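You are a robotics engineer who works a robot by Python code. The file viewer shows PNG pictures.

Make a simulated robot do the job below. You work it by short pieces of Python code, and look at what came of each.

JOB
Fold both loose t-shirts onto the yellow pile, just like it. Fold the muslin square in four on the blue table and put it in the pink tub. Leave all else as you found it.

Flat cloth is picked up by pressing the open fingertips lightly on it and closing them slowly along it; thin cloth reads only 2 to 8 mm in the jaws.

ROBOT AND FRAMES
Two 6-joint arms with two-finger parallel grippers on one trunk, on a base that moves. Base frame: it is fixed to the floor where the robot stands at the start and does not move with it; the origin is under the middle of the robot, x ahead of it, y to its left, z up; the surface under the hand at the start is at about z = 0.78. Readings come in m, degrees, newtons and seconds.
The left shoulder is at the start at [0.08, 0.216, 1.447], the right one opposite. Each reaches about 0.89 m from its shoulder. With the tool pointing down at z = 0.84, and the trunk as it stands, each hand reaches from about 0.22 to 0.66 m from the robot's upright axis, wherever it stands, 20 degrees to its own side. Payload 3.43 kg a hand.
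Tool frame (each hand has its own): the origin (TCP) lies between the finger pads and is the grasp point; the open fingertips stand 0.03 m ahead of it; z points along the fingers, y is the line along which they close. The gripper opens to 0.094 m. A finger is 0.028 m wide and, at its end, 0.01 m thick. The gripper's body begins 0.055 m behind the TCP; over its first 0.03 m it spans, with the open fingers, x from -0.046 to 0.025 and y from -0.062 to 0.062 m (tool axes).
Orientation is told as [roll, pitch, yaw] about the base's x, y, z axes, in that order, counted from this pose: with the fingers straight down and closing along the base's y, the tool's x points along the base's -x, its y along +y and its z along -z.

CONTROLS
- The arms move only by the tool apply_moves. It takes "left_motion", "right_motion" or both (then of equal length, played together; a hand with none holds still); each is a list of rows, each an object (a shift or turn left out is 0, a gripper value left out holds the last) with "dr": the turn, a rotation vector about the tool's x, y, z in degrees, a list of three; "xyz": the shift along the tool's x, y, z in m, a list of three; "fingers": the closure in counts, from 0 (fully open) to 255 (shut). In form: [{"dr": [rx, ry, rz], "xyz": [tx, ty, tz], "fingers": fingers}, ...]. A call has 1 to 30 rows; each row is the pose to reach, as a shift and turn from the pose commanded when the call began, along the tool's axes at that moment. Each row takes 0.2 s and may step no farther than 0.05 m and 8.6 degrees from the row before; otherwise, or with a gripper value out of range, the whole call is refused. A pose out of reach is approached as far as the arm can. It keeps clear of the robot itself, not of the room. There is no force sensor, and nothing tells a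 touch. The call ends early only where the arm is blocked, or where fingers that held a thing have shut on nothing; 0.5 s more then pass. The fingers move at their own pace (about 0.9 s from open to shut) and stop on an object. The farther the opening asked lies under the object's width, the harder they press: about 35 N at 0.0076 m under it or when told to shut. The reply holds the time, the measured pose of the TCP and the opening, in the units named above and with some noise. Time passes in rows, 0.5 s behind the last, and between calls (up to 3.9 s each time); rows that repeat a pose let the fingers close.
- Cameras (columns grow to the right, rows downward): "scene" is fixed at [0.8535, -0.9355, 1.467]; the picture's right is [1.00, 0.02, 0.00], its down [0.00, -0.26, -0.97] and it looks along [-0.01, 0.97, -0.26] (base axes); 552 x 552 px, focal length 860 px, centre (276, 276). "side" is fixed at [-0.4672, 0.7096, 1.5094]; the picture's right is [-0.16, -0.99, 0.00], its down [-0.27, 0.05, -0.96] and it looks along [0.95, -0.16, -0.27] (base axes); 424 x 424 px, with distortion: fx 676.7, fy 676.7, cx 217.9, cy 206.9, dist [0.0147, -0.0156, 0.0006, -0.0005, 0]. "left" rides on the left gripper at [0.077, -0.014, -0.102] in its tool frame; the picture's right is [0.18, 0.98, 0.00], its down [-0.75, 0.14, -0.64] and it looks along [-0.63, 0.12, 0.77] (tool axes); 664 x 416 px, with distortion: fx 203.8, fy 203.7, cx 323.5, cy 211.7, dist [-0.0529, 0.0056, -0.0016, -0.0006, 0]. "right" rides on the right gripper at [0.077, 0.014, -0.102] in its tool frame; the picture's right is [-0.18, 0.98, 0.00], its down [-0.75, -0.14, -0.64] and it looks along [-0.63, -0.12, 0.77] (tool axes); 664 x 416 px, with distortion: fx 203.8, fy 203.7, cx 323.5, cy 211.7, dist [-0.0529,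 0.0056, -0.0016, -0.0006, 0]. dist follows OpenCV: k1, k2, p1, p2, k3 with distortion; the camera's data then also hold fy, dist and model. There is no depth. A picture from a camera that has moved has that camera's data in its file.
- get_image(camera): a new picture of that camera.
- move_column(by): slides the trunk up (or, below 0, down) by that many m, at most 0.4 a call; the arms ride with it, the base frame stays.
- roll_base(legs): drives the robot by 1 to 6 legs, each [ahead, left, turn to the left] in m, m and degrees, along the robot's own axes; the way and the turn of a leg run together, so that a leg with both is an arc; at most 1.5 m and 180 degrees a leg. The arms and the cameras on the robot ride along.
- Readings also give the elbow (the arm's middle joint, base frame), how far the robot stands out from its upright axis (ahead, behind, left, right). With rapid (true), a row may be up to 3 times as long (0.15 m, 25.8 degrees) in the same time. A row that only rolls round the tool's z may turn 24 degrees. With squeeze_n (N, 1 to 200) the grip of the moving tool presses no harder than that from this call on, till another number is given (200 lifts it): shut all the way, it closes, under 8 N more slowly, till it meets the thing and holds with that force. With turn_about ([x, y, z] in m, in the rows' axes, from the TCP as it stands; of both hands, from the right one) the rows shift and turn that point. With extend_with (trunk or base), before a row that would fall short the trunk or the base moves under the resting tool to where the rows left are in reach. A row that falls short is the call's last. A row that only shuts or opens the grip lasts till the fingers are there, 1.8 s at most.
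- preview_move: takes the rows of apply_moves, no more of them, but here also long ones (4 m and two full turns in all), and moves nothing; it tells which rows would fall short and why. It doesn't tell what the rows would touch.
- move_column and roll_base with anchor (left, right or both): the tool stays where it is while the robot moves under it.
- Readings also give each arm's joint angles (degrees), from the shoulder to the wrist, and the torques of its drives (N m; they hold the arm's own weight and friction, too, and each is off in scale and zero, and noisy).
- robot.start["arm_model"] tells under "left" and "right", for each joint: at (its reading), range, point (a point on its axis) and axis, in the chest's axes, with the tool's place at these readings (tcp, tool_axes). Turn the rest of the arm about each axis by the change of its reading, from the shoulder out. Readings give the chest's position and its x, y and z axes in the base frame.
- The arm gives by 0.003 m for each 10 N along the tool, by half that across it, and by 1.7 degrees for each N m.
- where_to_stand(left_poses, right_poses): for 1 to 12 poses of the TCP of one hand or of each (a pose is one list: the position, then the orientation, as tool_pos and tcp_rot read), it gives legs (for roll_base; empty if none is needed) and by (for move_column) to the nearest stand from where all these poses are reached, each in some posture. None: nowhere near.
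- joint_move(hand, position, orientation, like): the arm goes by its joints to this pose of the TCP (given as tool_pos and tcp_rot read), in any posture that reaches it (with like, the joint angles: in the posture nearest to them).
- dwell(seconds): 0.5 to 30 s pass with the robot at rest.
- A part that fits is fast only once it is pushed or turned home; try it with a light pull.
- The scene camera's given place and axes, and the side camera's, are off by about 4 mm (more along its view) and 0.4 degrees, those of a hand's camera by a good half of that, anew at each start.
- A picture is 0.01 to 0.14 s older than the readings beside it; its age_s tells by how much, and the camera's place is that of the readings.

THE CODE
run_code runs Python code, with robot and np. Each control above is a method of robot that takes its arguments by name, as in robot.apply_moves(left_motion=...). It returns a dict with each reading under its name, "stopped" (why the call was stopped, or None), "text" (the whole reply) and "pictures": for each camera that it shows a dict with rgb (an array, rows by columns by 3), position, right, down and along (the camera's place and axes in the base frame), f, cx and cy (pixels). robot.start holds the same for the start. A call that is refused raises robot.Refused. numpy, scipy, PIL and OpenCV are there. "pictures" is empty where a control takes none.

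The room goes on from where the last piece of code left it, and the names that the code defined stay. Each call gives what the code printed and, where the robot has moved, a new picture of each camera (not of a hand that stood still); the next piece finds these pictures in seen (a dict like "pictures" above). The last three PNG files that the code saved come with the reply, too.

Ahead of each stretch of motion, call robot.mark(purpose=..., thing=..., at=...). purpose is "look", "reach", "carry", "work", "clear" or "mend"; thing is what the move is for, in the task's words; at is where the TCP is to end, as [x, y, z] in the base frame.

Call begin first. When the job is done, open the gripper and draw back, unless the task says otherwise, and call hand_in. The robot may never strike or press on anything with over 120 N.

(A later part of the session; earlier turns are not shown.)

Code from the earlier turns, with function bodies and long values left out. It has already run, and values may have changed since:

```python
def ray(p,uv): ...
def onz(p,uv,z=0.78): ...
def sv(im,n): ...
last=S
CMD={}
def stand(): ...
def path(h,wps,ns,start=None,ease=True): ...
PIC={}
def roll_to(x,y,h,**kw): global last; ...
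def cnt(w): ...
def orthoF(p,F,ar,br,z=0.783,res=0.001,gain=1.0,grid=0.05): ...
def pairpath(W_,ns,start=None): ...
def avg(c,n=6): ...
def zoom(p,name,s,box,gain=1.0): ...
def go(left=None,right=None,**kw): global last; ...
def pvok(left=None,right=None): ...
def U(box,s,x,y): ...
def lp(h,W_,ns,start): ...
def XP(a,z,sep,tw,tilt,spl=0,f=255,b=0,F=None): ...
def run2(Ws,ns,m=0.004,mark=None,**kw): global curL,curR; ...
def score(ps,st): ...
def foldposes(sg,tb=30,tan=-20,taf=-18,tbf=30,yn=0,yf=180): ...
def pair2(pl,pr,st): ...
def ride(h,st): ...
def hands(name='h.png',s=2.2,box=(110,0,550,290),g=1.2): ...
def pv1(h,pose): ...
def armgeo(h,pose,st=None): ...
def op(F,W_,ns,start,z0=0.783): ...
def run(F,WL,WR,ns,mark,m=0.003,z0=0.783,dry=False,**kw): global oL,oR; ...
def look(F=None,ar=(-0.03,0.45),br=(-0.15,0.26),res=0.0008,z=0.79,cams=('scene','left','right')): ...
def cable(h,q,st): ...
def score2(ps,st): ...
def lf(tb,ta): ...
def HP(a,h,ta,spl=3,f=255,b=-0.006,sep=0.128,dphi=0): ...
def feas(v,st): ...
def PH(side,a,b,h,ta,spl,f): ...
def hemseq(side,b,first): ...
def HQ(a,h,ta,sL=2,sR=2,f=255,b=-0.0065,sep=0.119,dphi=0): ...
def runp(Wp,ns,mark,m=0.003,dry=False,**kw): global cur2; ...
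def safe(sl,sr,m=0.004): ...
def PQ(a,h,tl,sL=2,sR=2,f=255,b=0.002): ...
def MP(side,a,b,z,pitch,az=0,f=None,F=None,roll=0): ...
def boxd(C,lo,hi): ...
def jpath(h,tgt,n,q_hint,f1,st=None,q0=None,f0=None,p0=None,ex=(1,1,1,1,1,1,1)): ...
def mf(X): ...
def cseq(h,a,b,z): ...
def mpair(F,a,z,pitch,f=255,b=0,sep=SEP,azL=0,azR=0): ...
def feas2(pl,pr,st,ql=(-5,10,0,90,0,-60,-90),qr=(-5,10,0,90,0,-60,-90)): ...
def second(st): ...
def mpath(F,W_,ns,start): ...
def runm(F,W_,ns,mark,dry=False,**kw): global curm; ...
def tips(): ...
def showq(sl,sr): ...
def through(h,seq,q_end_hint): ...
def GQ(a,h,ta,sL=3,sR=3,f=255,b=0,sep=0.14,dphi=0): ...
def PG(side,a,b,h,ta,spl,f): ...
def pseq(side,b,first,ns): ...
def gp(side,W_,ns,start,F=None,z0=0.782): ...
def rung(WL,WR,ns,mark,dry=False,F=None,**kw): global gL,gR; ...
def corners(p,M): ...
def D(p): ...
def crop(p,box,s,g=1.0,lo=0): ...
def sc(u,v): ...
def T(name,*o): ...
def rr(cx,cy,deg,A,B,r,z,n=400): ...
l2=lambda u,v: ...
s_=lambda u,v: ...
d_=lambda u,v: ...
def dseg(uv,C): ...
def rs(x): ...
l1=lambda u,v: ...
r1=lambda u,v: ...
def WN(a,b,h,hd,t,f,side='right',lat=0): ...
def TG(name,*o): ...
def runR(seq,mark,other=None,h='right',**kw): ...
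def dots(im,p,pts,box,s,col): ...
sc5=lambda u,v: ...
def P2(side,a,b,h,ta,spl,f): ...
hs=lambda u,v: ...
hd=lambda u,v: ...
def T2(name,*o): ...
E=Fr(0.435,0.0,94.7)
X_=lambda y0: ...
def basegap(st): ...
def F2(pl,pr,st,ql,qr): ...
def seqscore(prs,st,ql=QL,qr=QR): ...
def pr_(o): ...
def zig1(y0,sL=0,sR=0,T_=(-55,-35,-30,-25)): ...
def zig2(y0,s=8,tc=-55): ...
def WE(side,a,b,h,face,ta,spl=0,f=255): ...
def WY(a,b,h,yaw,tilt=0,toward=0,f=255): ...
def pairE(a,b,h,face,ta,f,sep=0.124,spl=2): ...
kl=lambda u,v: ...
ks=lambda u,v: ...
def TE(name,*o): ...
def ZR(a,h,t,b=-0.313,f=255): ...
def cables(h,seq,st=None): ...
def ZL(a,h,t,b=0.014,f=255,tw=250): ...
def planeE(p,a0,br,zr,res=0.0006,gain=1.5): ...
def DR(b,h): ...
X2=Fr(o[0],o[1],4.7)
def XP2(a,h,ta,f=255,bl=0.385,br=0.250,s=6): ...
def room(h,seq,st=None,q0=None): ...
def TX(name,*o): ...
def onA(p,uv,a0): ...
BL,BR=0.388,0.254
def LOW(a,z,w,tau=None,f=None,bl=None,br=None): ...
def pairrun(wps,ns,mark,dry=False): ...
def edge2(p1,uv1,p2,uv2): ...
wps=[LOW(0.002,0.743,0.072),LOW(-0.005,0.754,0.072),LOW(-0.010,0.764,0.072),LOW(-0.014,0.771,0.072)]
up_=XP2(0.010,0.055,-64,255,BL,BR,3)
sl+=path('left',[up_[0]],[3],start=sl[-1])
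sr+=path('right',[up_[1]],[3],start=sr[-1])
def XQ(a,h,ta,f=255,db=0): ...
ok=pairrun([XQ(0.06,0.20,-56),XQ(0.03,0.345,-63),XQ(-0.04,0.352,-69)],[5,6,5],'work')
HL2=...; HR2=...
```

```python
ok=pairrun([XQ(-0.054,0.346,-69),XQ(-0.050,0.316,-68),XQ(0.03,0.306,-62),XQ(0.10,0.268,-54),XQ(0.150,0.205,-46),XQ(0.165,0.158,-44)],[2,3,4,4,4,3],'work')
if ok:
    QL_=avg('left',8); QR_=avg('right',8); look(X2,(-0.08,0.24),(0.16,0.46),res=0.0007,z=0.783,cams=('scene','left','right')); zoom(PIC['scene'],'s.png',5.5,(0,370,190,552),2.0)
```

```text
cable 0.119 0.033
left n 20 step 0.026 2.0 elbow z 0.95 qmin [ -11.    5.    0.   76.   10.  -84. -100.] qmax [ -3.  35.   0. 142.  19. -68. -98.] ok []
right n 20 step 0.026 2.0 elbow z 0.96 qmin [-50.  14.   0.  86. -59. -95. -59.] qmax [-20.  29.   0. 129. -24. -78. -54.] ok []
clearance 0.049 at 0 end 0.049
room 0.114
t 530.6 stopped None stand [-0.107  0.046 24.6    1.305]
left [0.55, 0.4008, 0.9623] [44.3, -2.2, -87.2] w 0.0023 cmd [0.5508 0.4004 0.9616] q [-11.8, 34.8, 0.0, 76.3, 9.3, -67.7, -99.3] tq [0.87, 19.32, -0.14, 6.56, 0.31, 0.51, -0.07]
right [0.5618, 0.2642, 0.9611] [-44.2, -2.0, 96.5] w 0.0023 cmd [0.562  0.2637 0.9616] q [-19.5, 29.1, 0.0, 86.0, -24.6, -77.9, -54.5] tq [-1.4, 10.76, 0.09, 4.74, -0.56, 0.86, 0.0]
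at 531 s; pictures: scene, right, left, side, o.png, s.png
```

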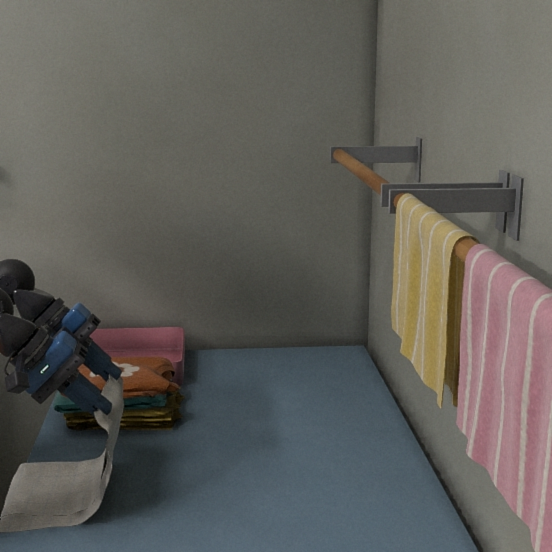

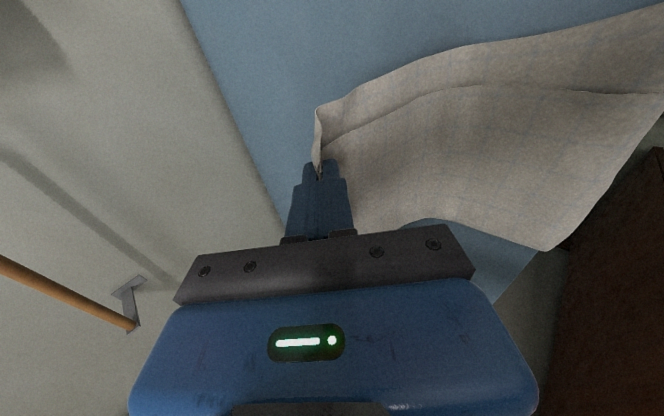

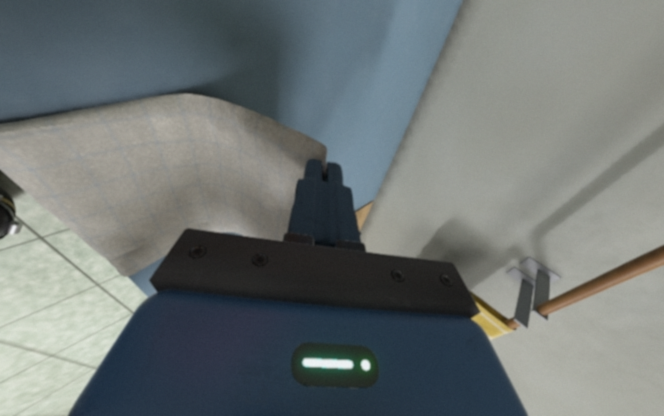

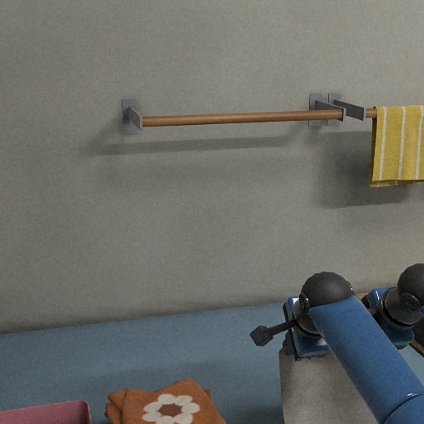

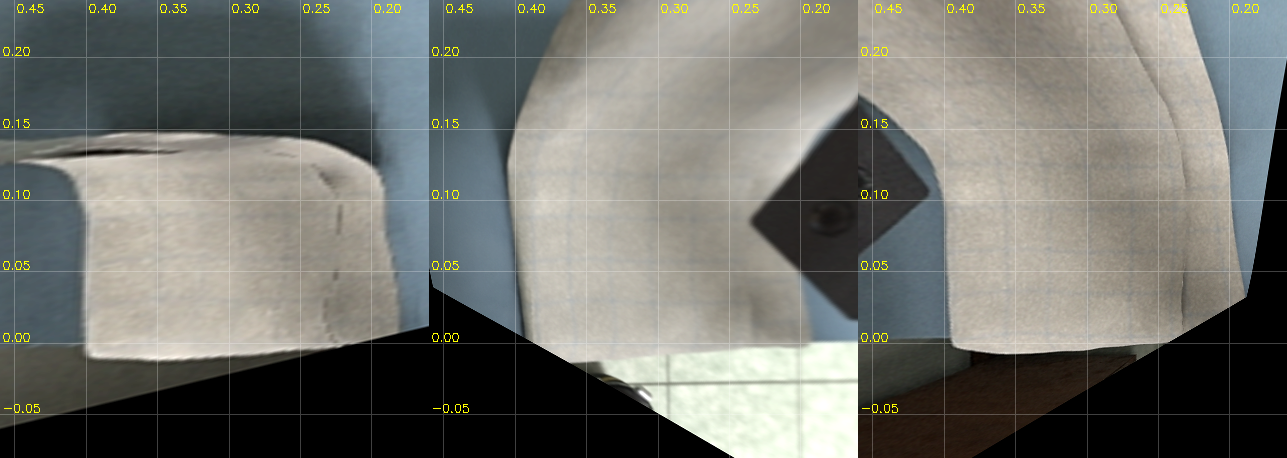

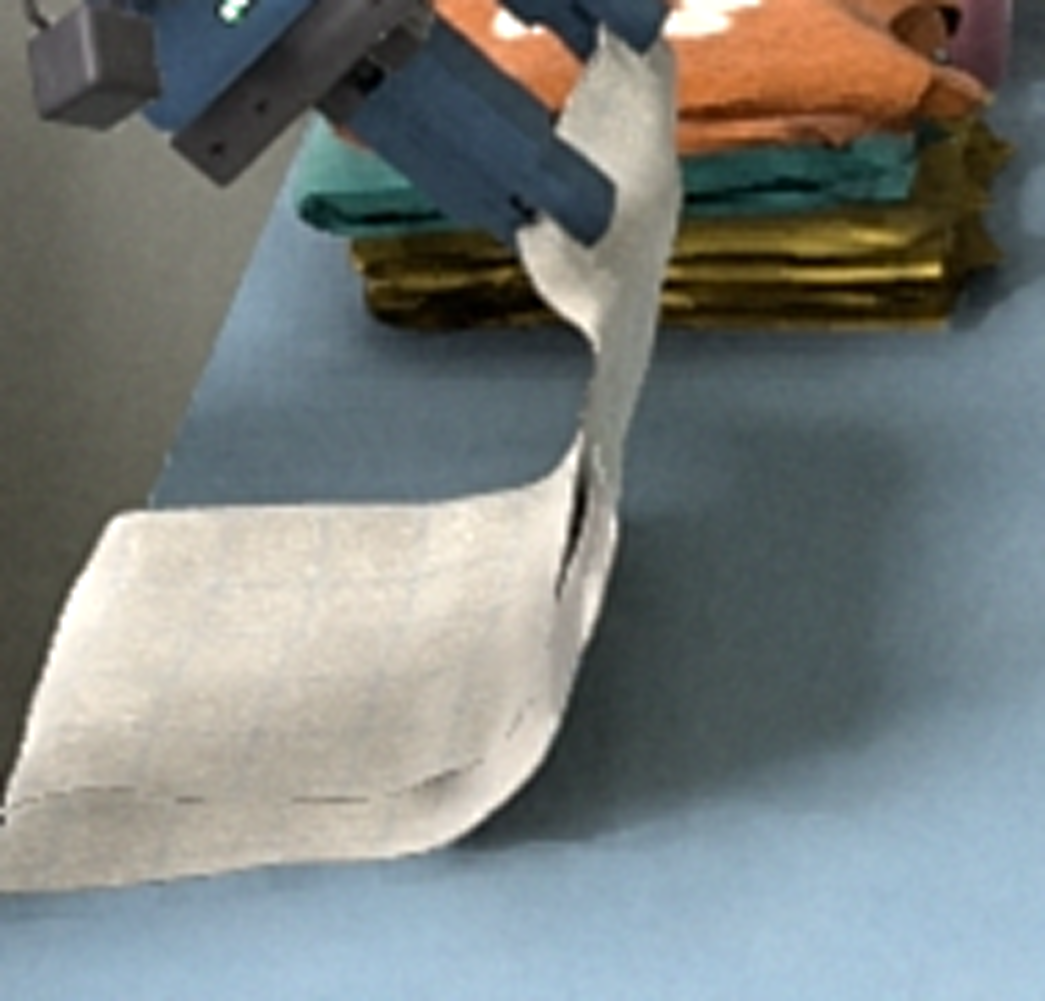

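```python
def onB(p,uv,b0):
    d=ray(p,uv)[0]; o=p['position']; t=(b0-(o[:2]-X2.o)@X2.b)/(d[:2]@X2.b); X=o+t*d; return np.r_[X2.inv(X)[0][0],X[2]]
S_=PIC['scene']
P_=np.array([onB(S_,(u/5.5+2.6,370+v/5.5-4.3),b) for u,v,b in((0,890,0.19),(200,877,0.195),(400,855,0.2),(450,845,0.2),(500,808,0.203),(545,755,0.205),(565,700,0.207),(578,600,0.21),(592,450,0.212),(597,350,0.215))])
print(P_.round(3),np.linalg.norm(np.diff(P_,axis=0),axis=1).sum())
sv(crop(QR_,(300,0,664,270),3.4,2.4,35),'r.png'); sv(crop(QL_,(0,70,340,290),3.6,2.2,55),'l.png')
# print pitch on the lying part
im=orthoF(QR_,X2,(-0.01,0.12),(0.24,0.39),z=0.784,res=0.0005,grid=0).astype(float); prof=(im[...,2]/im[...,0]).mean(1); prof-=np.convolve(prof,np.ones(31)/31,'same')
from scipy.signal import find_peaks
pk,_=find_peaks(prof[15:-15],distance=40); print((0.12-(pk+15)*0.0005).round(4))
prof=(im[...,2]/im[...,0])[20:-30].mean(0); prof-=np.convolve(prof,np.ones(31)/31,'same'); pk,_=find_peaks(prof[15:-15],distance=40); print((0.39-(pk+15)*0.0005).round(4))
```

```text
[[0.01  0.784]
 [0.061 0.783]
 [0.114 0.785]
 [0.127 0.787]
 [0.141 0.796]
 [0.154 0.811]
 [0.159 0.826]
 [0.164 0.854]
 [0.17  0.897]
 [0.172 0.925]] 0.26967831787601515
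code229:8: RuntimeWarning: invalid value encountered in divide
  im=orthoF(QR_,X2,(-0.01,0.12),(0.24,0.39),z=0.784,res=0.0005,grid=0).astype(float); prof=(im[...,2]/im[...,0]).mean(1); prof-=np.convolve(prof,np.ones(31)/31,'same')
[0.094  0.0645 0.035 ]
code229:11: RuntimeWarning: invalid value encountered in divide
  prof=(im[...,2]/im[...,0])[20:-30].mean(0); prof-=np.convolve(prof,np.ones(31)/31,'same'); pk,_=find_peaks(prof[15:-15],distance=40); print((0.39-(pk+15)*0.0005).round(4))
[0.377  0.3555 0.326  0.2975 0.2685]
at 531 s; pictures: r.png, l.png
```

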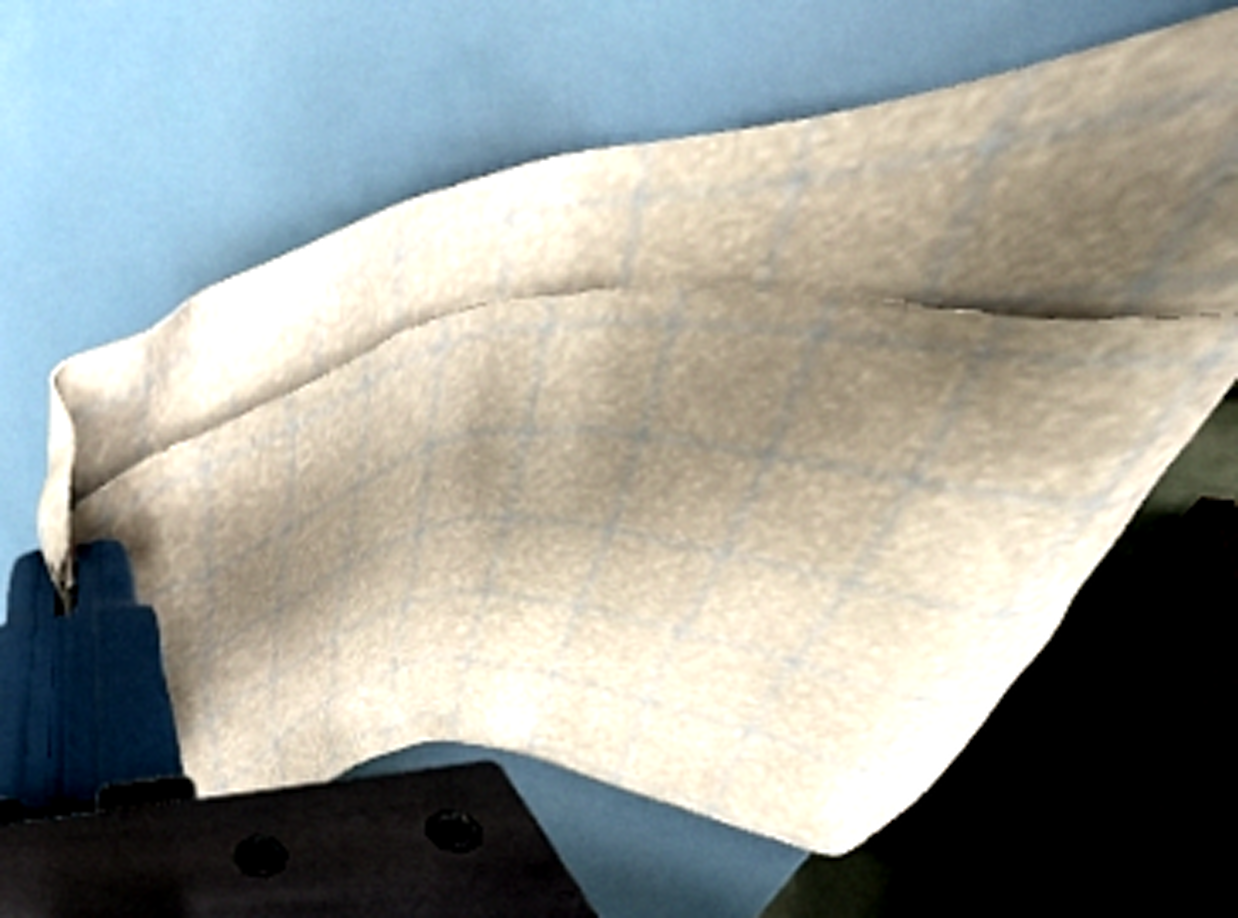

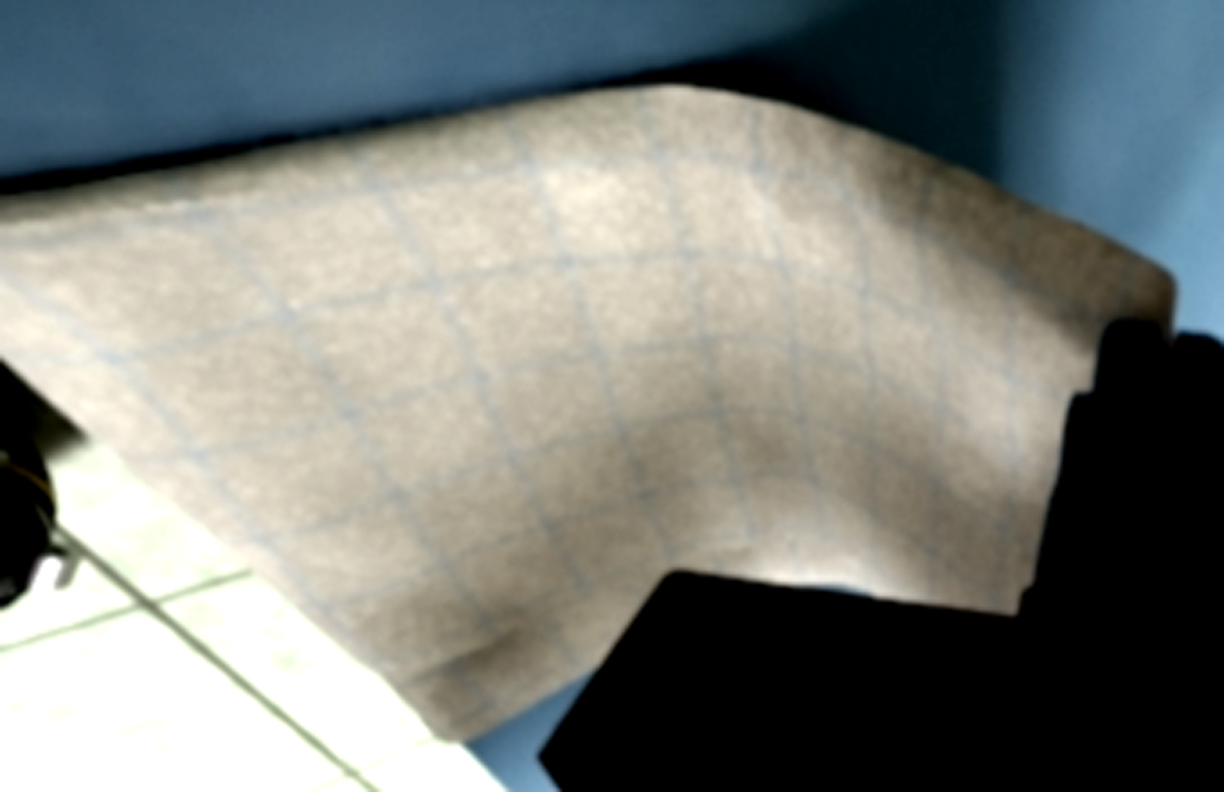

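```python
import inspect
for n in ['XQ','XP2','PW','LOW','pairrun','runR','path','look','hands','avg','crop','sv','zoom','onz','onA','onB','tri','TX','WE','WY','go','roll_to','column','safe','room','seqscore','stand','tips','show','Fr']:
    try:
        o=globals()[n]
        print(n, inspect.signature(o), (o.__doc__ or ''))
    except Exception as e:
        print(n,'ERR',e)
print(stand(), BL, BR)
```

```text
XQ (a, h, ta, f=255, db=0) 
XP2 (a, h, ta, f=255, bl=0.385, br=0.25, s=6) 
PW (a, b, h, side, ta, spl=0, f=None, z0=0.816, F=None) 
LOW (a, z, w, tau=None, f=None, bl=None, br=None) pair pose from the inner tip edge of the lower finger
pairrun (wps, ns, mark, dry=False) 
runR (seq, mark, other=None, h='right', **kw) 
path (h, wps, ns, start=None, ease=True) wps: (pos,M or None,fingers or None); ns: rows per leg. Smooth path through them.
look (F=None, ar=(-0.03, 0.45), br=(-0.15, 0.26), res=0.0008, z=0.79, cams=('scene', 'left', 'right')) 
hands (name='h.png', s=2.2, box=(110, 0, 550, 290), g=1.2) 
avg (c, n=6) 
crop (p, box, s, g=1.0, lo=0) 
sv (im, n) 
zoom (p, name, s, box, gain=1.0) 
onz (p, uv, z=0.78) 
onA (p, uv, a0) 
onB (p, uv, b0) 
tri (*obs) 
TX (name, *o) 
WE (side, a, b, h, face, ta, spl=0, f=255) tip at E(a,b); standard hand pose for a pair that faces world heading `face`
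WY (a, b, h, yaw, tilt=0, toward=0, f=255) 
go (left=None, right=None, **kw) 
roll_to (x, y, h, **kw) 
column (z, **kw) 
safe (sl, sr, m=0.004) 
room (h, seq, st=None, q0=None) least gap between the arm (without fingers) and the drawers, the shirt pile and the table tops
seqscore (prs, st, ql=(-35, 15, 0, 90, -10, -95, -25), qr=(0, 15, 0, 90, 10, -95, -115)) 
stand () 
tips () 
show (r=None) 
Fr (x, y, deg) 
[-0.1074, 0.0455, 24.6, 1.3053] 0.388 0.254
at 531 s; pictures: none, as the robot has not moved
```

```python
ps=avg('scene',4); pd=avg('side',4); pl=avg('left',4); pr=avg('right',4)
from PIL import Image
a=Image.fromarray(np.asarray(ps['rgb']).astype(np.uint8)).resize((1104,1104),Image.LANCZOS); a.save('s.png')
b=Image.fromarray(np.asarray(pd['rgb']).astype(np.uint8)).resize((1060,1060),Image.LANCZOS); b.save('d.png')
c=np.vstack([np.asarray(pl['rgb']),np.asarray(pr['rgb'])]).astype(np.uint8); Image.fromarray(c).resize((1328,1664),Image.LANCZOS).save('h.png')
print(tips())
print(X2.__dict__ if hasattr(X2,'__dict__') else X2)
```

```text
[array([0.57163958, 0.40054291, 0.94      ]), array([0.58261934, 0.2669935 , 0.94      ])]
{'o': array([4.38986550e-01, 3.27754035e-04]), 'deg': 4.7, 'a': array([0.99663739, 0.08193851]), 'b': array([-0.08193851,  0.99663739])}
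at 531 s; pictures: s.png, d.png, h.png
```

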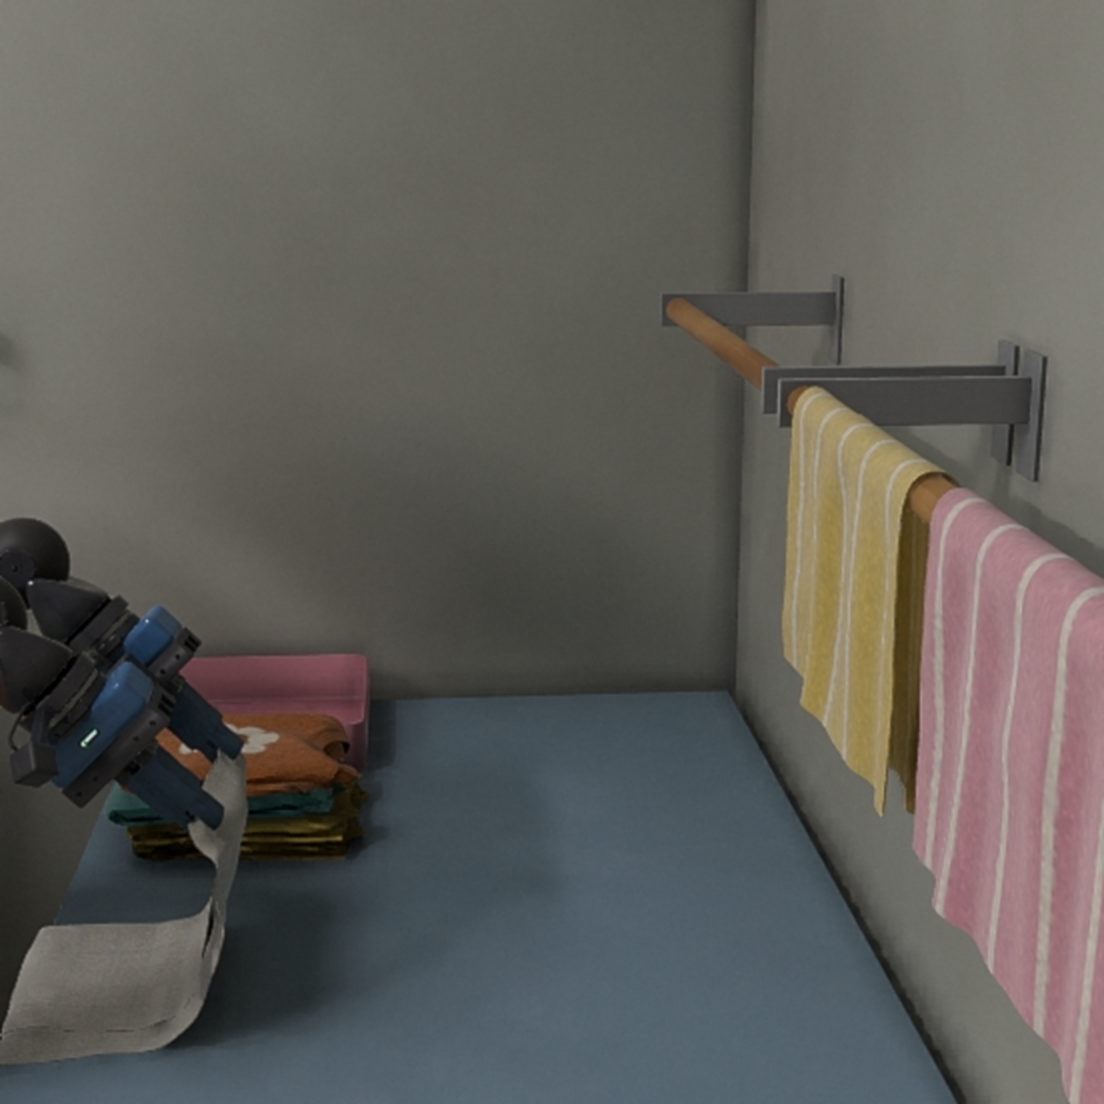

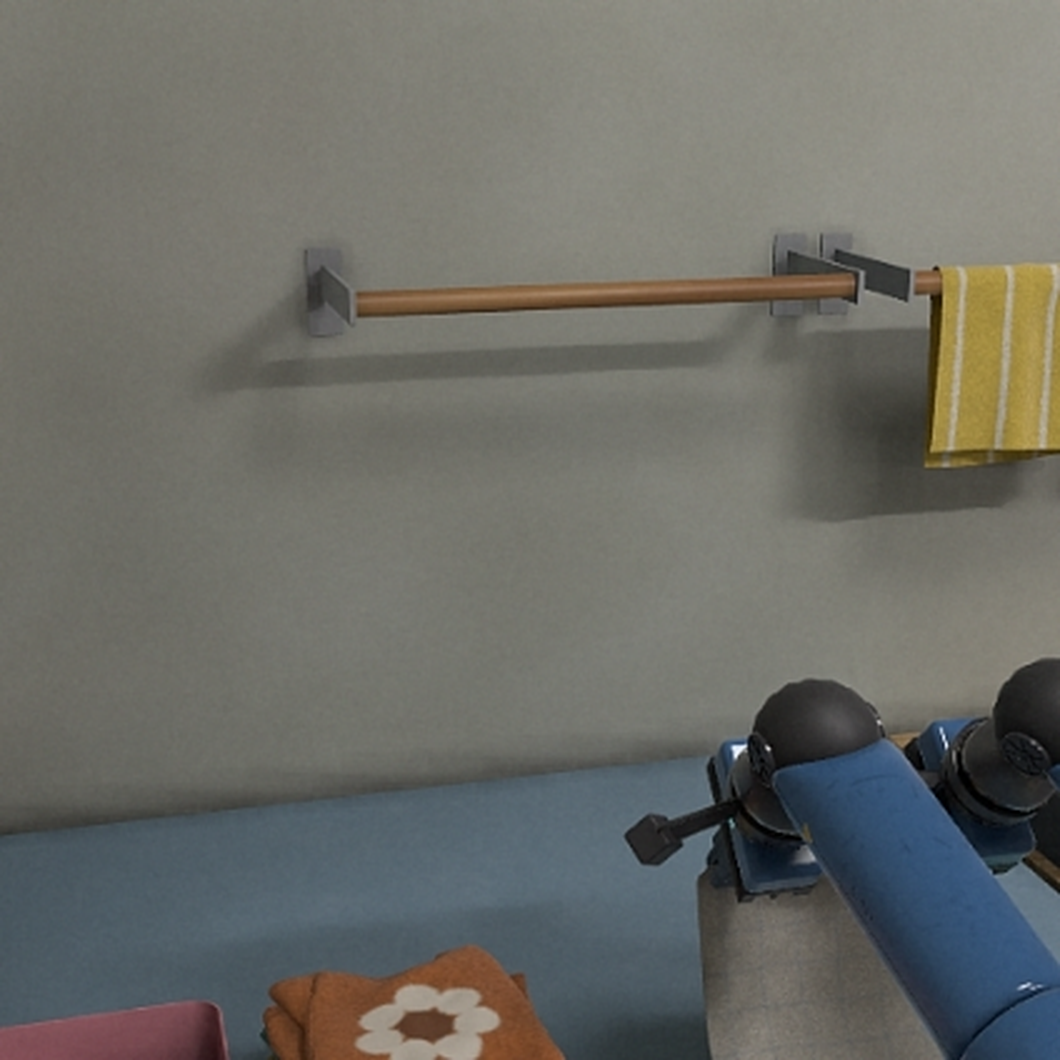

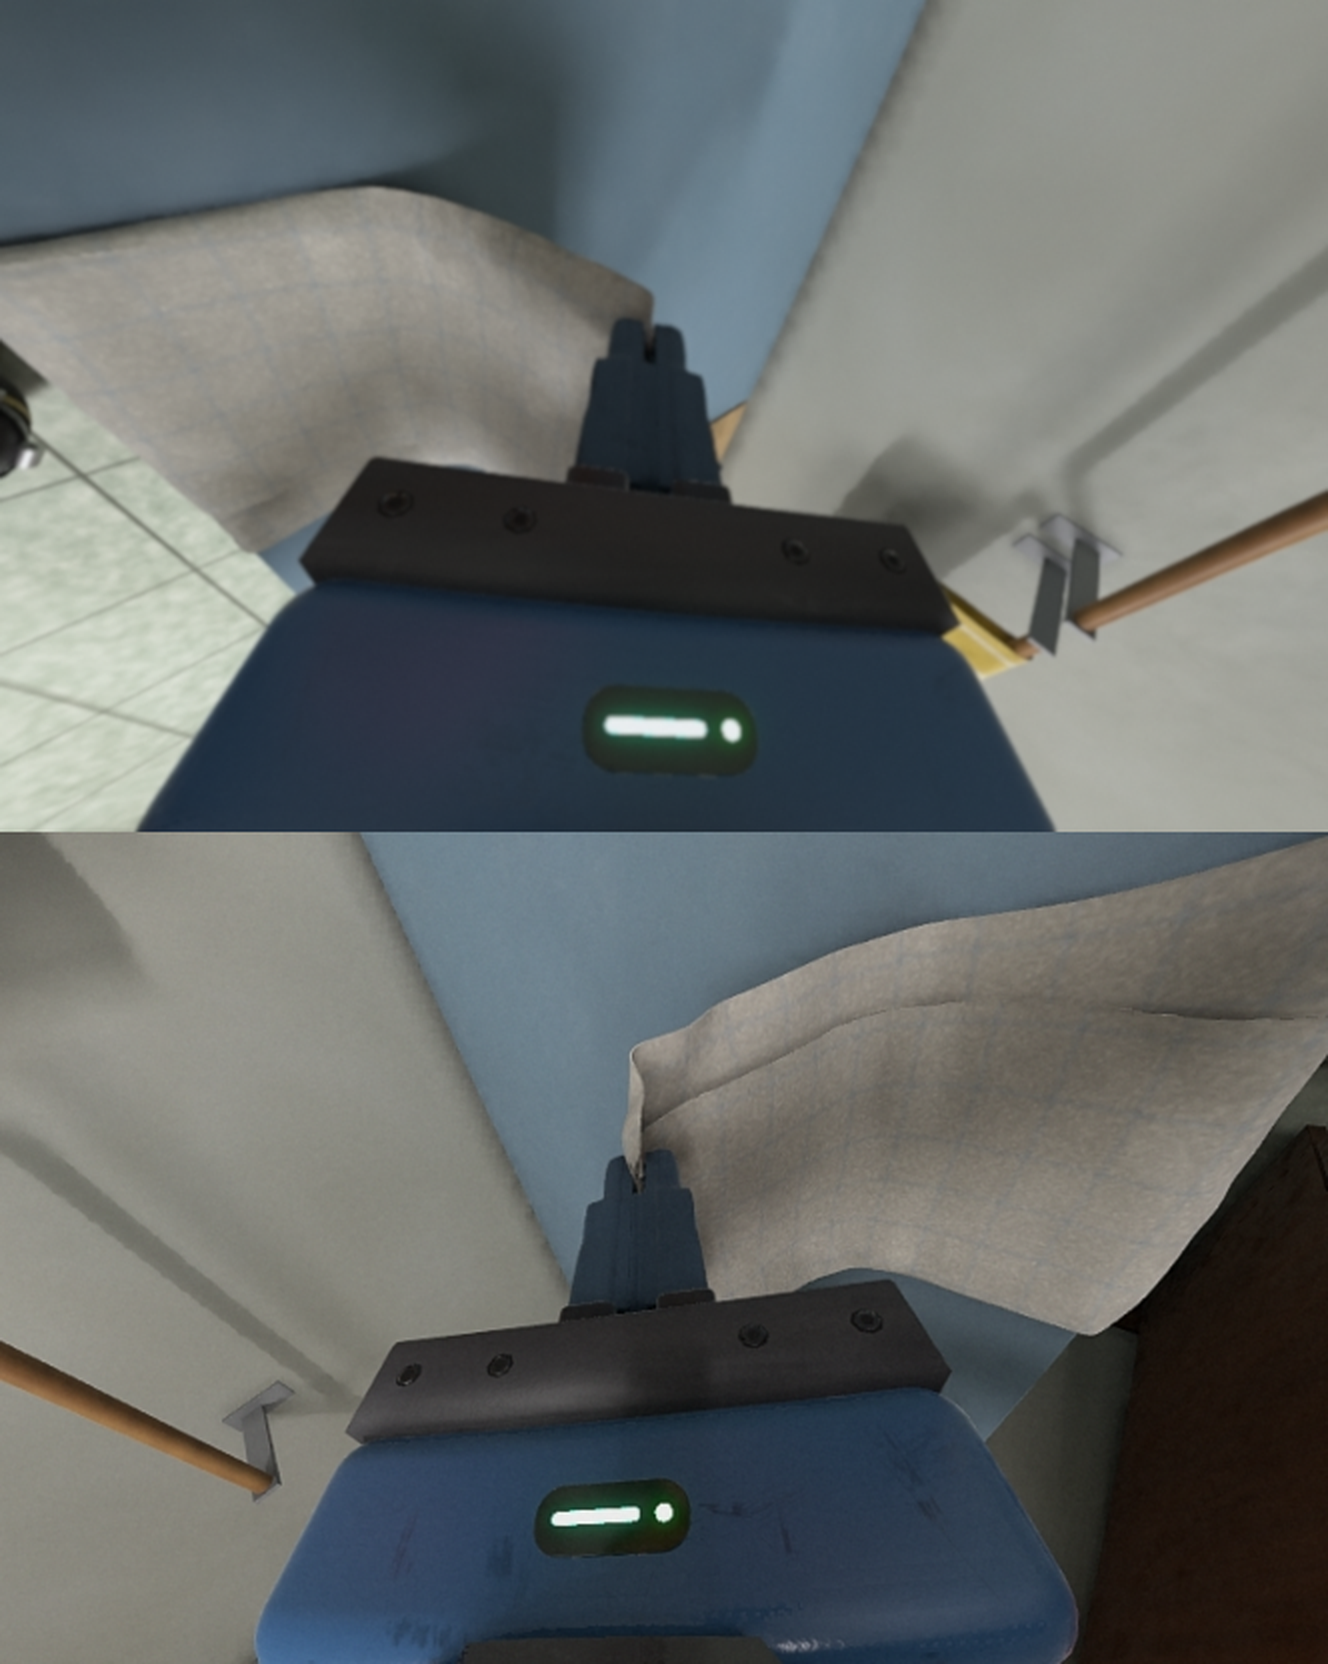

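```python
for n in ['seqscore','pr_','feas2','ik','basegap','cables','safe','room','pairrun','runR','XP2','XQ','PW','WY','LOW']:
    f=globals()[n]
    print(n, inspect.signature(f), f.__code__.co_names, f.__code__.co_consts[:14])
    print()
print(XQ(0.165,0.158,-44))
print(last['text'][:1500])
```

```text
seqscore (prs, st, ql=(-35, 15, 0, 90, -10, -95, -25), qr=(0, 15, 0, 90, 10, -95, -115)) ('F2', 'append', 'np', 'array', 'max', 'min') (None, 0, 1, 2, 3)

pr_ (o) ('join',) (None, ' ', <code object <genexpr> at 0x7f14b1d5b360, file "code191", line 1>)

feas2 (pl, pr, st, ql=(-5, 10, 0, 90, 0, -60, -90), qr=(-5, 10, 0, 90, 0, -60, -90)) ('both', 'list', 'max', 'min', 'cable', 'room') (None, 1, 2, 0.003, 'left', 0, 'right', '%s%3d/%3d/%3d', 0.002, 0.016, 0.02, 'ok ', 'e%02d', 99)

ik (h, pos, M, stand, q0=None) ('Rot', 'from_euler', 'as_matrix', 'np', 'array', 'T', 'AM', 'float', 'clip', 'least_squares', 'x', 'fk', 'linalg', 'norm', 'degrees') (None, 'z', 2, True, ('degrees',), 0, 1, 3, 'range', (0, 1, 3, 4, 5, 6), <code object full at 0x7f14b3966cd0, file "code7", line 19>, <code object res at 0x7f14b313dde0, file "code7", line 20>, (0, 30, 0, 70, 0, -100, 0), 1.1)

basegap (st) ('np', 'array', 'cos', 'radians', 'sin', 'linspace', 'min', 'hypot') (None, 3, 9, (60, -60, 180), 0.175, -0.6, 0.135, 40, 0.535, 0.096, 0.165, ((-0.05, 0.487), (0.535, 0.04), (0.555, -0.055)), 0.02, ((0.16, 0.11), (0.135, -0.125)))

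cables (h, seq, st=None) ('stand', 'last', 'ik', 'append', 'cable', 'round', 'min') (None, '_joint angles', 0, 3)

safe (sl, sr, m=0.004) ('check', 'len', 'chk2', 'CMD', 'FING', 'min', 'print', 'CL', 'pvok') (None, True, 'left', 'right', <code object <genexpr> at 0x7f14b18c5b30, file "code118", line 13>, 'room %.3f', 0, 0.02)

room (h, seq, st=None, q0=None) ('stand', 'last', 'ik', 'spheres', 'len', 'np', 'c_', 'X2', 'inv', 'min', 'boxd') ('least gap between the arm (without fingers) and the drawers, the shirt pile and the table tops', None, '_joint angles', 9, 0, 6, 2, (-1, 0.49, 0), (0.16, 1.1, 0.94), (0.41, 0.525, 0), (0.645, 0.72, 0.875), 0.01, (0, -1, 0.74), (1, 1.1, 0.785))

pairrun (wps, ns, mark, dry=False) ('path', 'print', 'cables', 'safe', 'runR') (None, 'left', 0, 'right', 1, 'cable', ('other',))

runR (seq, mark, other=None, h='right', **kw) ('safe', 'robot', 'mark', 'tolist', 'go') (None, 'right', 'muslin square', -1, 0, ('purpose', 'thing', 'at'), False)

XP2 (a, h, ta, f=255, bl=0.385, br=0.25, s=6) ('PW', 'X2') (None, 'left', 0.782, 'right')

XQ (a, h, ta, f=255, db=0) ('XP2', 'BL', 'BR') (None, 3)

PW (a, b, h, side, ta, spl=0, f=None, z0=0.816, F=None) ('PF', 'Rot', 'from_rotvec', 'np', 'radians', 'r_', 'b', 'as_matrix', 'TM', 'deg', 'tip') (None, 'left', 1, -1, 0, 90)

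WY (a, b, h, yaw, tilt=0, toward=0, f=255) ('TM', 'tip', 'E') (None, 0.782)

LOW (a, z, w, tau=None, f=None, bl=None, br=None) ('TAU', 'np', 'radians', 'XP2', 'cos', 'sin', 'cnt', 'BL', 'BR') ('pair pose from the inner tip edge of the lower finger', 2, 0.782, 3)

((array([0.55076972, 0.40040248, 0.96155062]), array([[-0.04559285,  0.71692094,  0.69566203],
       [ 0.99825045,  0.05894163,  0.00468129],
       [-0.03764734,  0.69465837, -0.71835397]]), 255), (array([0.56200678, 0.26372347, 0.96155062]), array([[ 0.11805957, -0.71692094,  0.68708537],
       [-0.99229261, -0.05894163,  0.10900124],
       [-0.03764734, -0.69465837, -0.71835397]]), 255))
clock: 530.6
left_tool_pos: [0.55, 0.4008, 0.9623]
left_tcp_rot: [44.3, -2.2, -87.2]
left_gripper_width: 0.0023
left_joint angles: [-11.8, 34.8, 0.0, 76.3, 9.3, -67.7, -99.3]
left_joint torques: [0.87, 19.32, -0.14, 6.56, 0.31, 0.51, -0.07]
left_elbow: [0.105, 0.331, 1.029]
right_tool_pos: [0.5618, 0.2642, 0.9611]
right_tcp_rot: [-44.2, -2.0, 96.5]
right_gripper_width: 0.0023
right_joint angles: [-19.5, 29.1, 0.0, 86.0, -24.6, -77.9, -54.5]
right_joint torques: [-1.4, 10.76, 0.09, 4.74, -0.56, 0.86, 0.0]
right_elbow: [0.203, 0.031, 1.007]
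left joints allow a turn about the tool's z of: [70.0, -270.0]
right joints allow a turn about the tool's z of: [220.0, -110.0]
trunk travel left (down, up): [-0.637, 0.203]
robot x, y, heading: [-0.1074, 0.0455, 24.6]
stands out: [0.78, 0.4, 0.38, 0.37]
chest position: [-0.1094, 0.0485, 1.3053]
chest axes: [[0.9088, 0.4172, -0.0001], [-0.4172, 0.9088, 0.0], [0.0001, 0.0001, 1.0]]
at 531 s; pictures: none, as the robot has not moved
```

```python
prs=[XQ(0.165,0.158,-44),XQ(0.24,0.135,-32),XQ(0.30,0.07,-18),XQ(0.325,0.016,-8),XQ(0.36,0.014,-5)]
res=[]
for x in (0.0,0.04,0.08,0.12,0.16):
  for y in (0.04,0.08,0.12):
    for hd in (10,18,25,35):
      g=basegap((x,y,hd,1.3))
      if np.min(g)<0.03: continue
      for z in (1.30,):
        st=(x,y,hd,z)
        o=[feas2(p[0],p[1],st) for p in (prs[0],prs[3],prs[4])]
        print(st,np.round(g,3),o)
```

```text
(0.0, 0.04, 10, 1.3) 0.118 ['ok  49/ 52/121', 'e95 81/ 92/ 58', 'e99 88/ 95/ 68']
(0.0, 0.04, 18, 1.3) 0.104 ['ok  49/ 68/116', 'e71 65/108/ 63', 'e99 74/111/ 71']
(0.0, 0.04, 25, 1.3) 0.095 ['ok  49/ 83/114', 'e98 55/116/ 69', 'e99 64/115/ 77']
(0.0, 0.04, 35, 1.3) 0.09 ['ok  49/103/117', 'e99 42/ 96/ 78', 'e99 55/ 95/ 85']
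(0.0, 0.08, 10, 1.3) 0.081 ['ok  49/ 59/ 99', 'e74 73/ 97/ 56', 'e99 80/101/ 65']
(0.0, 0.08, 18, 1.3) 0.066 ['ok  49/ 75/ 93', 'e64 60/113/ 60', 'e99 70/116/ 67']
(0.0, 0.08, 25, 1.3) 0.057 ['ok  49/ 90/ 92', 'e90 51/110/ 65', 'e99 63/110/ 71']
(0.0, 0.08, 35, 1.3) 0.05 ['ok  49/ 96/ 97', 'e99 46/ 90/ 72', 'e99 57/ 90/ 79']
(0.0, 0.12, 10, 1.3) 0.045 ['ok  49/ 67/ 70', 'e54 65/103/ 56', 'e94 74/106/ 64']
(0.04, 0.04, 10, 1.3) 0.135 ['ok  49/ 42/128', 'e64 75/ 88/ 60', 'e99 82/ 92/ 72']
(0.04, 0.04, 18, 1.3) 0.118 ['ok  49/ 58/121', 'e34 58/104/ 58', 'e78 67/108/ 68']
(0.04, 0.04, 25, 1.3) 0.107 ['ok  49/ 73/117', 'e60 46/117/ 61', 'e99 56/116/ 69']
(0.04, 0.04, 35, 1.3) 0.098 ['ok  49/ 93/118', 'e98 41/ 98/ 70', 'e99 43/ 97/ 77']
(0.04, 0.08, 10, 1.3) 0.1 ['ok  49/ 49/104', 'e42 66/ 93/ 62', 'e81 74/ 97/ 73']
(0.04, 0.08, 18, 1.3) 0.083 ['ok  49/ 65/ 97', 'e27 52/109/ 57', 'e70 62/113/ 66']
(0.04, 0.08, 25, 1.3) 0.07 ['ok  49/ 80/ 95', 'e53 46/111/ 58', 'e97 53/111/ 65']
(0.04, 0.08, 35, 1.3) 0.059 ['ok  49/ 98/ 96', 'e91 46/ 91/ 65', 'e99 46/ 91/ 72']
(0.04, 0.12, 10, 1.3) 0.067 ['ok  49/ 57/ 74', 'e22 57/ 99/ 62', 'e61 67/103/ 74']
(0.04, 0.12, 18, 1.3) 0.048 ['ok  49/ 74/ 68', 'e22 49/115/ 56', 'e65 58/118/ 65']
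(0.04, 0.12, 25, 1.3) 0.035 ['ok  49/ 88/ 67', 'e48 49/105/ 56', 'e92 52/105/ 62']
(0.08, 0.04, 10, 1.3) 0.155 ['ok  49/ 31/138', 'e35 65/ 83/ 62', 'e71 76/ 88/ 84']
(0.08, 0.04, 18, 1.3) 0.137 ['ok  49/ 47/128', 'e05 51/100/ 62', 'e41 60/104/ 74']
(0.08, 0.04, 25, 1.3) 0.124 ['ok  49/ 61/123', 'e24 47/113/ 58', 'e67 48/117/ 69']
(0.08, 0.04, 35, 1.3) 0.111 ['ok  49/ 81/121', 'e61 43/ 99/ 62', 'e99 40/ 98/ 70']
(0.08, 0.08, 10, 1.3) 0.123 ['ok  49/ 38/111', 'e12 53/ 89/ 62', 'e49 67/ 94/ 88']
(0.08, 0.08, 18, 1.3) 0.104 ['ok  49/ 54/103', 'ok  49/105/ 62', 'e34 54/109/ 76']
(0.08, 0.08, 25, 1.3) 0.089 ['ok  49/ 68/ 99', 'e16 48/112/ 58', 'e59 46/112/ 68']
(0.08, 0.08, 35, 1.3) 0.074 ['ok  49/ 87/ 99', 'e53 46/ 93/ 58', 'e97 44/ 92/ 66']
(0.08, 0.12, 10, 1.3) 0.085 ['ok  49/ 46/ 79', 'ok  49/ 95/ 62', 'e29 60/ 99/ 87']
(0.08, 0.12, 18, 1.3) 0.072 ['ok  49/ 62/ 72', 'ok  49/111/ 62', 'e28 50/115/ 77']
(0.08, 0.12, 25, 1.3) 0.056 ['ok  49/ 75/ 70', 'e11 48/106/ 59', 'e54 48/105/ 68']
(0.08, 0.12, 35, 1.3) 0.039 ['ok  49/ 89/ 72', 'e48 48/ 85/ 56', 'e92 49/ 85/ 63']
(0.12, 0.04, 10, 1.3) 0.14 ['ok  49/ 19/139', 'e07 52/ 78/ 62', 'e42 68/ 83/ 87']
(0.12, 0.04, 18, 1.3) 0.121 ['ok  49/ 34/138', 'ok  49/ 95/ 62', 'e12 53/100/ 88']
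(0.12, 0.04, 25, 1.3) 0.105 ['ok  49/ 48/131', 'ok  49/108/ 62', 'e31 47/113/ 78']
(0.12, 0.04, 35, 1.3) 0.082 ['ok  49/ 67/127', 'e25 47/101/ 58', 'e68 42/100/ 69']
(0.12, 0.08, 10, 1.3) 0.129 ['ok  49/ 26/121', 'ok  49/ 84/ 62', 'e19 57/ 89/ 87']
(0.12, 0.08, 18, 1.3) 0.11 ['ok  49/ 40/111', 'ok  49/101/ 62', 'ok  49/105/ 87']
(0.12, 0.08, 25, 1.3) 0.093 ['ok  49/ 54/106', 'ok  49/114/ 62', 'e23 48/113/ 80']
(0.12, 0.08, 35, 1.3) 0.074 ['ok  49/ 73/104', 'e17 48/ 94/ 58', 'e60 45/ 93/ 68']
(0.12, 0.12, 10, 1.3) 0.09 ['ok  49/ 33/ 87', 'ok  49/ 91/ 62', 'ok  49/ 96/ 87']
(0.12, 0.12, 18, 1.3) 0.08 ['ok  49/ 48/ 77', 'ok  49/107/ 62', 'ok  49/111/ 87']
(0.12, 0.12, 25, 1.3) 0.075 ['ok  49/ 61/ 74', 'ok  49/107/ 62', 'e18 49/106/ 82']
(0.12, 0.12, 35, 1.3) 0.062 ['ok  49/ 80/ 75', 'e11 48/ 87/ 59', 'e54 48/ 86/ 68']
(0.16, 0.04, 10, 1.3) 0.1 ['e00 49/  6/139', 'ok  49/ 72/ 62', 'e14 55/ 78/ 87']
(0.16, 0.04, 18, 1.3) 0.081 ['ok  49/ 20/139', 'ok  49/ 89/ 62', 'ok  49/ 95/ 87']
(0.16, 0.04, 25, 1.3) 0.067 ['ok  49/ 33/128', 'ok  49/103/ 62', 'ok  49/109/ 87']
(0.16, 0.04, 35, 1.3) 0.044 ['ok  49/ 51/115', 'ok  49/103/ 62', 'e32 47/101/ 78']
(0.16, 0.08, 10, 1.3) 0.094 ['e00 49/ 12/135', 'ok  49/ 79/ 62', 'ok  49/ 84/ 87']
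(0.16, 0.08, 18, 1.3) 0.072 ['ok  49/ 25/121', 'ok  49/ 95/ 62', 'ok  49/101/ 87']
(0.16, 0.08, 25, 1.3) 0.054 ['ok  49/ 38/114', 'ok  49/109/ 62', 'ok  49/114/ 87']
(0.16, 0.08, 35, 1.3) 0.034 ['ok  49/ 55/110', 'ok  49/ 96/ 62', 'e24 48/ 94/ 80']
(0.16, 0.12, 10, 1.3) 0.083 ['ok  49/ 18/ 98', 'ok  49/ 86/ 62', 'ok  49/ 91/ 87']
(0.16, 0.12, 18, 1.3) 0.063 ['ok  49/ 32/ 85', 'ok  49/102/ 62', 'ok  49/107/ 87']
(0.16, 0.12, 25, 1.3) 0.048 ['ok  49/ 43/ 80', 'ok  49/108/ 62', 'ok  49/107/ 87']
(0.16, 0.12, 35, 1.3) 0.031 ['ok  49/ 61/ 80', 'ok  49/ 88/ 62', 'e18 49/ 87/ 82']
at 531 s; pictures: none, as the robot has not moved
```

```python
s0=np.array(stand()); s1=np.array([0.125,0.08,18,s0[3]])
p=XQ(0.165,0.158,-44)
for t in np.linspace(0,1,7):
    st=tuple(s0+(s1-s0)*t)
    print(np.round(st,3),np.round(basegap(st),3),feas2(p[0],p[1],st))
for q in [XQ(0.24,0.135,-32),XQ(0.30,0.07,-18),XQ(0.322,0.016,-5),XQ(0.35,0.014,-5),XQ(0.35,0.06,-10)]:
    print(feas2(q[0],q[1],tuple(s1)))
def RS(a,b,h,w,yaw=4.7,tilt=0,toward=0):
    xy=X2.o+a*X2.a+b*X2.b
    e=E.inv(xy) if hasattr(E,'inv') else None
    e=np.ravel(e)
    return WY(e[0],e[1],h,yaw,tilt,toward,cnt(w))
for a in (0.04,0.15,0.28):
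    r=RS(a,0.235,0.003,0.07)
    print(a,np.round(r[0],3),np.round(r[1],2).tolist(),r[2],feas2(XQ(0.2,0.12,-25,db=0.03)[0],r,tuple(s1)))
print(cnt(0.07),cnt(0.04),cnt(0.02))
```

```text
[-0.107  0.046 24.6    1.305] 0.085 ok  49/103/120
[-0.069  0.051 23.5    1.305] 0.077 ok  49/ 96/112
[-0.03   0.057 22.4    1.305] 0.075 ok  49/ 87/106
[9.000e-03 6.300e-02 2.130e+01 1.305e+00] 0.08 ok  49/ 77/104
[ 0.048  0.068 20.2    1.305] 0.092 ok  49/ 66/105
[ 0.086  0.074 19.1    1.305] 0.109 ok  49/ 53/108
[ 0.125  0.08  18.     1.305] 0.105 ok  49/ 39/112
ok  49/ 71/117
ok  49/ 92/ 92
ok  49/101/ 65
ok  49/104/ 83
ok  49/102/106
0.04 [0.46  0.238 0.815] [[-1.0, -0.08, 0.0], [-0.08, 1.0, 0.0], [0.0, 0.0, -1.0]] 65 ok  76/ 52/ 81
0.15 [0.569 0.247 0.815] [[-1.0, -0.08, 0.0], [-0.08, 1.0, 0.0], [0.0, 0.0, -1.0]] 65 ok  95/ 80/ 81
0.28 [0.699 0.257 0.815] [[-1.0, -0.08, 0.0], [-0.08, 1.0, 0.0], [0.0, 0.0, -1.0]] 65 ok 122/100/ 81
65 146 201
at 531 s; pictures: none, as the robot has not moved
```

```python
robot.mark(purpose='mend',thing='muslin square',at=XQ(0.322,0.016,-5)[1][0].tolist())
r=roll_to(0.125,0.08,18,anchor='both')
print(stand(),tips(),last['stopped'],last['left_gripper_width'],last['right_gripper_width'])
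print(CMD)
```

```text
t 535.9 stopped None stand [ 0.12   0.084 17.7    1.305]
left [0.5463, 0.4004, 0.9627] [44.2, -2.2, -87.2] w 0.0023 cmd [0.5463 0.4004 0.9627] q [-0.6, -3.3, 0.0, 131.7, 11.8, -85.6, -100.1] tq [0.66, 6.7, -0.09, 5.84, 0.34, 0.58, -0.08]
right [0.559, 0.2641, 0.9613] [-44.0, -2.2, 96.5] w 0.0023 cmd [0.559  0.2641 0.9613] q [-47.3, 9.2, 0.0, 116.5, -35.8, -96.2, -43.8] tq [-0.7, 6.71, 0.53, 3.66, -0.6, 0.87, -0.01]
[0.1199, 0.0837, 17.7, 1.3053] [array([0.56723031, 0.40059706, 0.94120853]), array([0.57961201, 0.26728222, 0.93973571])] None 0.0023 0.0023
{'left': (array([0.5463, 0.4004, 0.9627]), array([[-0.04881376,  0.71474737,  0.69767716],
       [ 0.99806993,  0.06175161,  0.00656858],
       [-0.03838781,  0.69665123, -0.71638218]])), 'right': (array([0.559 , 0.2641, 0.9613]), array([[ 0.11311977, -0.7177345 ,  0.68706703],
       [-0.99283951, -0.05493658,  0.10607393],
       [-0.03838781, -0.69414635, -0.71880959]]))}
at 536 s; pictures: scene, left, side
```

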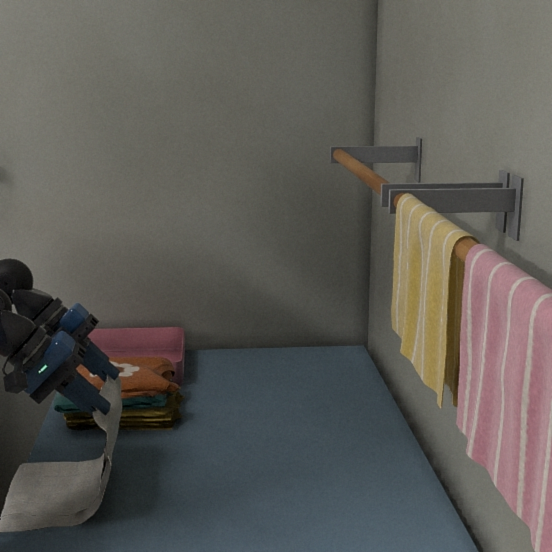

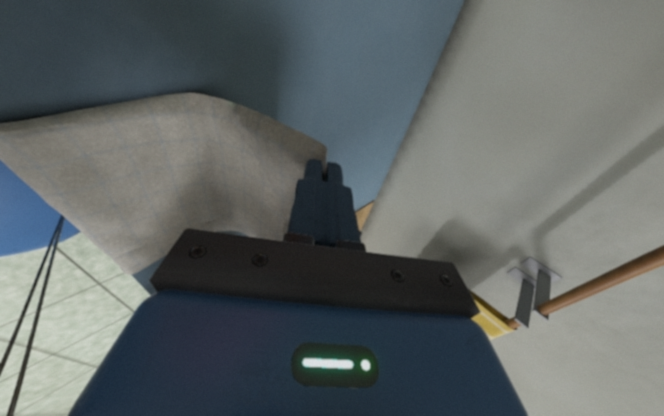

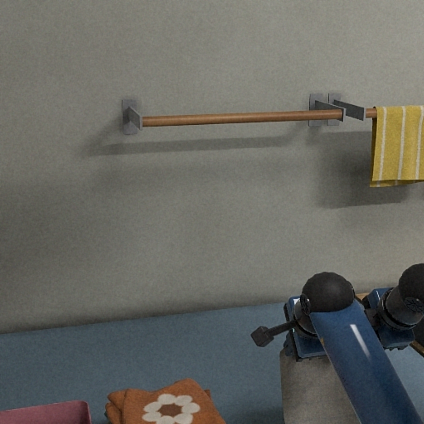

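```python
pairrun([XQ(0.235,0.125,-33),XQ(0.285,0.065,-19),XQ(0.306,0.020,-8)],[4,4,4],'mend')
ps=avg('scene',4); pl=avg('left',4); pr=avg('right',4)
zoom(ps,'s.png',4,(0,380,276,552),1.3)
c=np.vstack([np.asarray(pl['rgb']),np.asarray(pr['rgb'])]).astype(np.uint8); Image.fromarray(c).resize((1328,1664),Image.LANCZOS).save('h.png')
```

```text
cable 0.127 0.049
left n 12 step 0.023 3.5 elbow z 0.94 qmin [ -7.   1.   0.  62.   4. -92. -99.] qmax [ -1.  35.   0. 127.  11. -88. -96.] ok []
right n 12 step 0.022 3.5 elbow z 0.96 qmin [-44.  11.   0.  61. -32. -96. -55.] qmax [-22.  36.   0. 114.  -2. -89. -46.] ok []
clearance 0.048 at 0 end 0.049
room 0.057
t 539.1 stopped None stand [ 0.12   0.084 17.7    1.305]
left [0.7074, 0.4134, 0.8318] [8.1, -2.9, -85.7] w 0.0023 cmd [0.7079 0.4133 0.8317] q [-6.9, 35.4, 0.0, 61.8, 3.8, -89.5, -96.4] tq [0.51, 19.01, -0.12, 6.19, 0.17, -0.02, -0.03]
right [0.7189, 0.2768, 0.8315] [-7.9, -2.9, 95.0] w 0.0023 cmd [0.7191 0.2766 0.8317] q [-22.1, 35.7, 0.0, 61.3, -2.2, -88.8, -54.8] tq [-0.8, 11.58, 0.48, 4.49, -0.07, 0.51, 0.01]
at 539 s; pictures: scene, right, left, side, s.png, h.png
```

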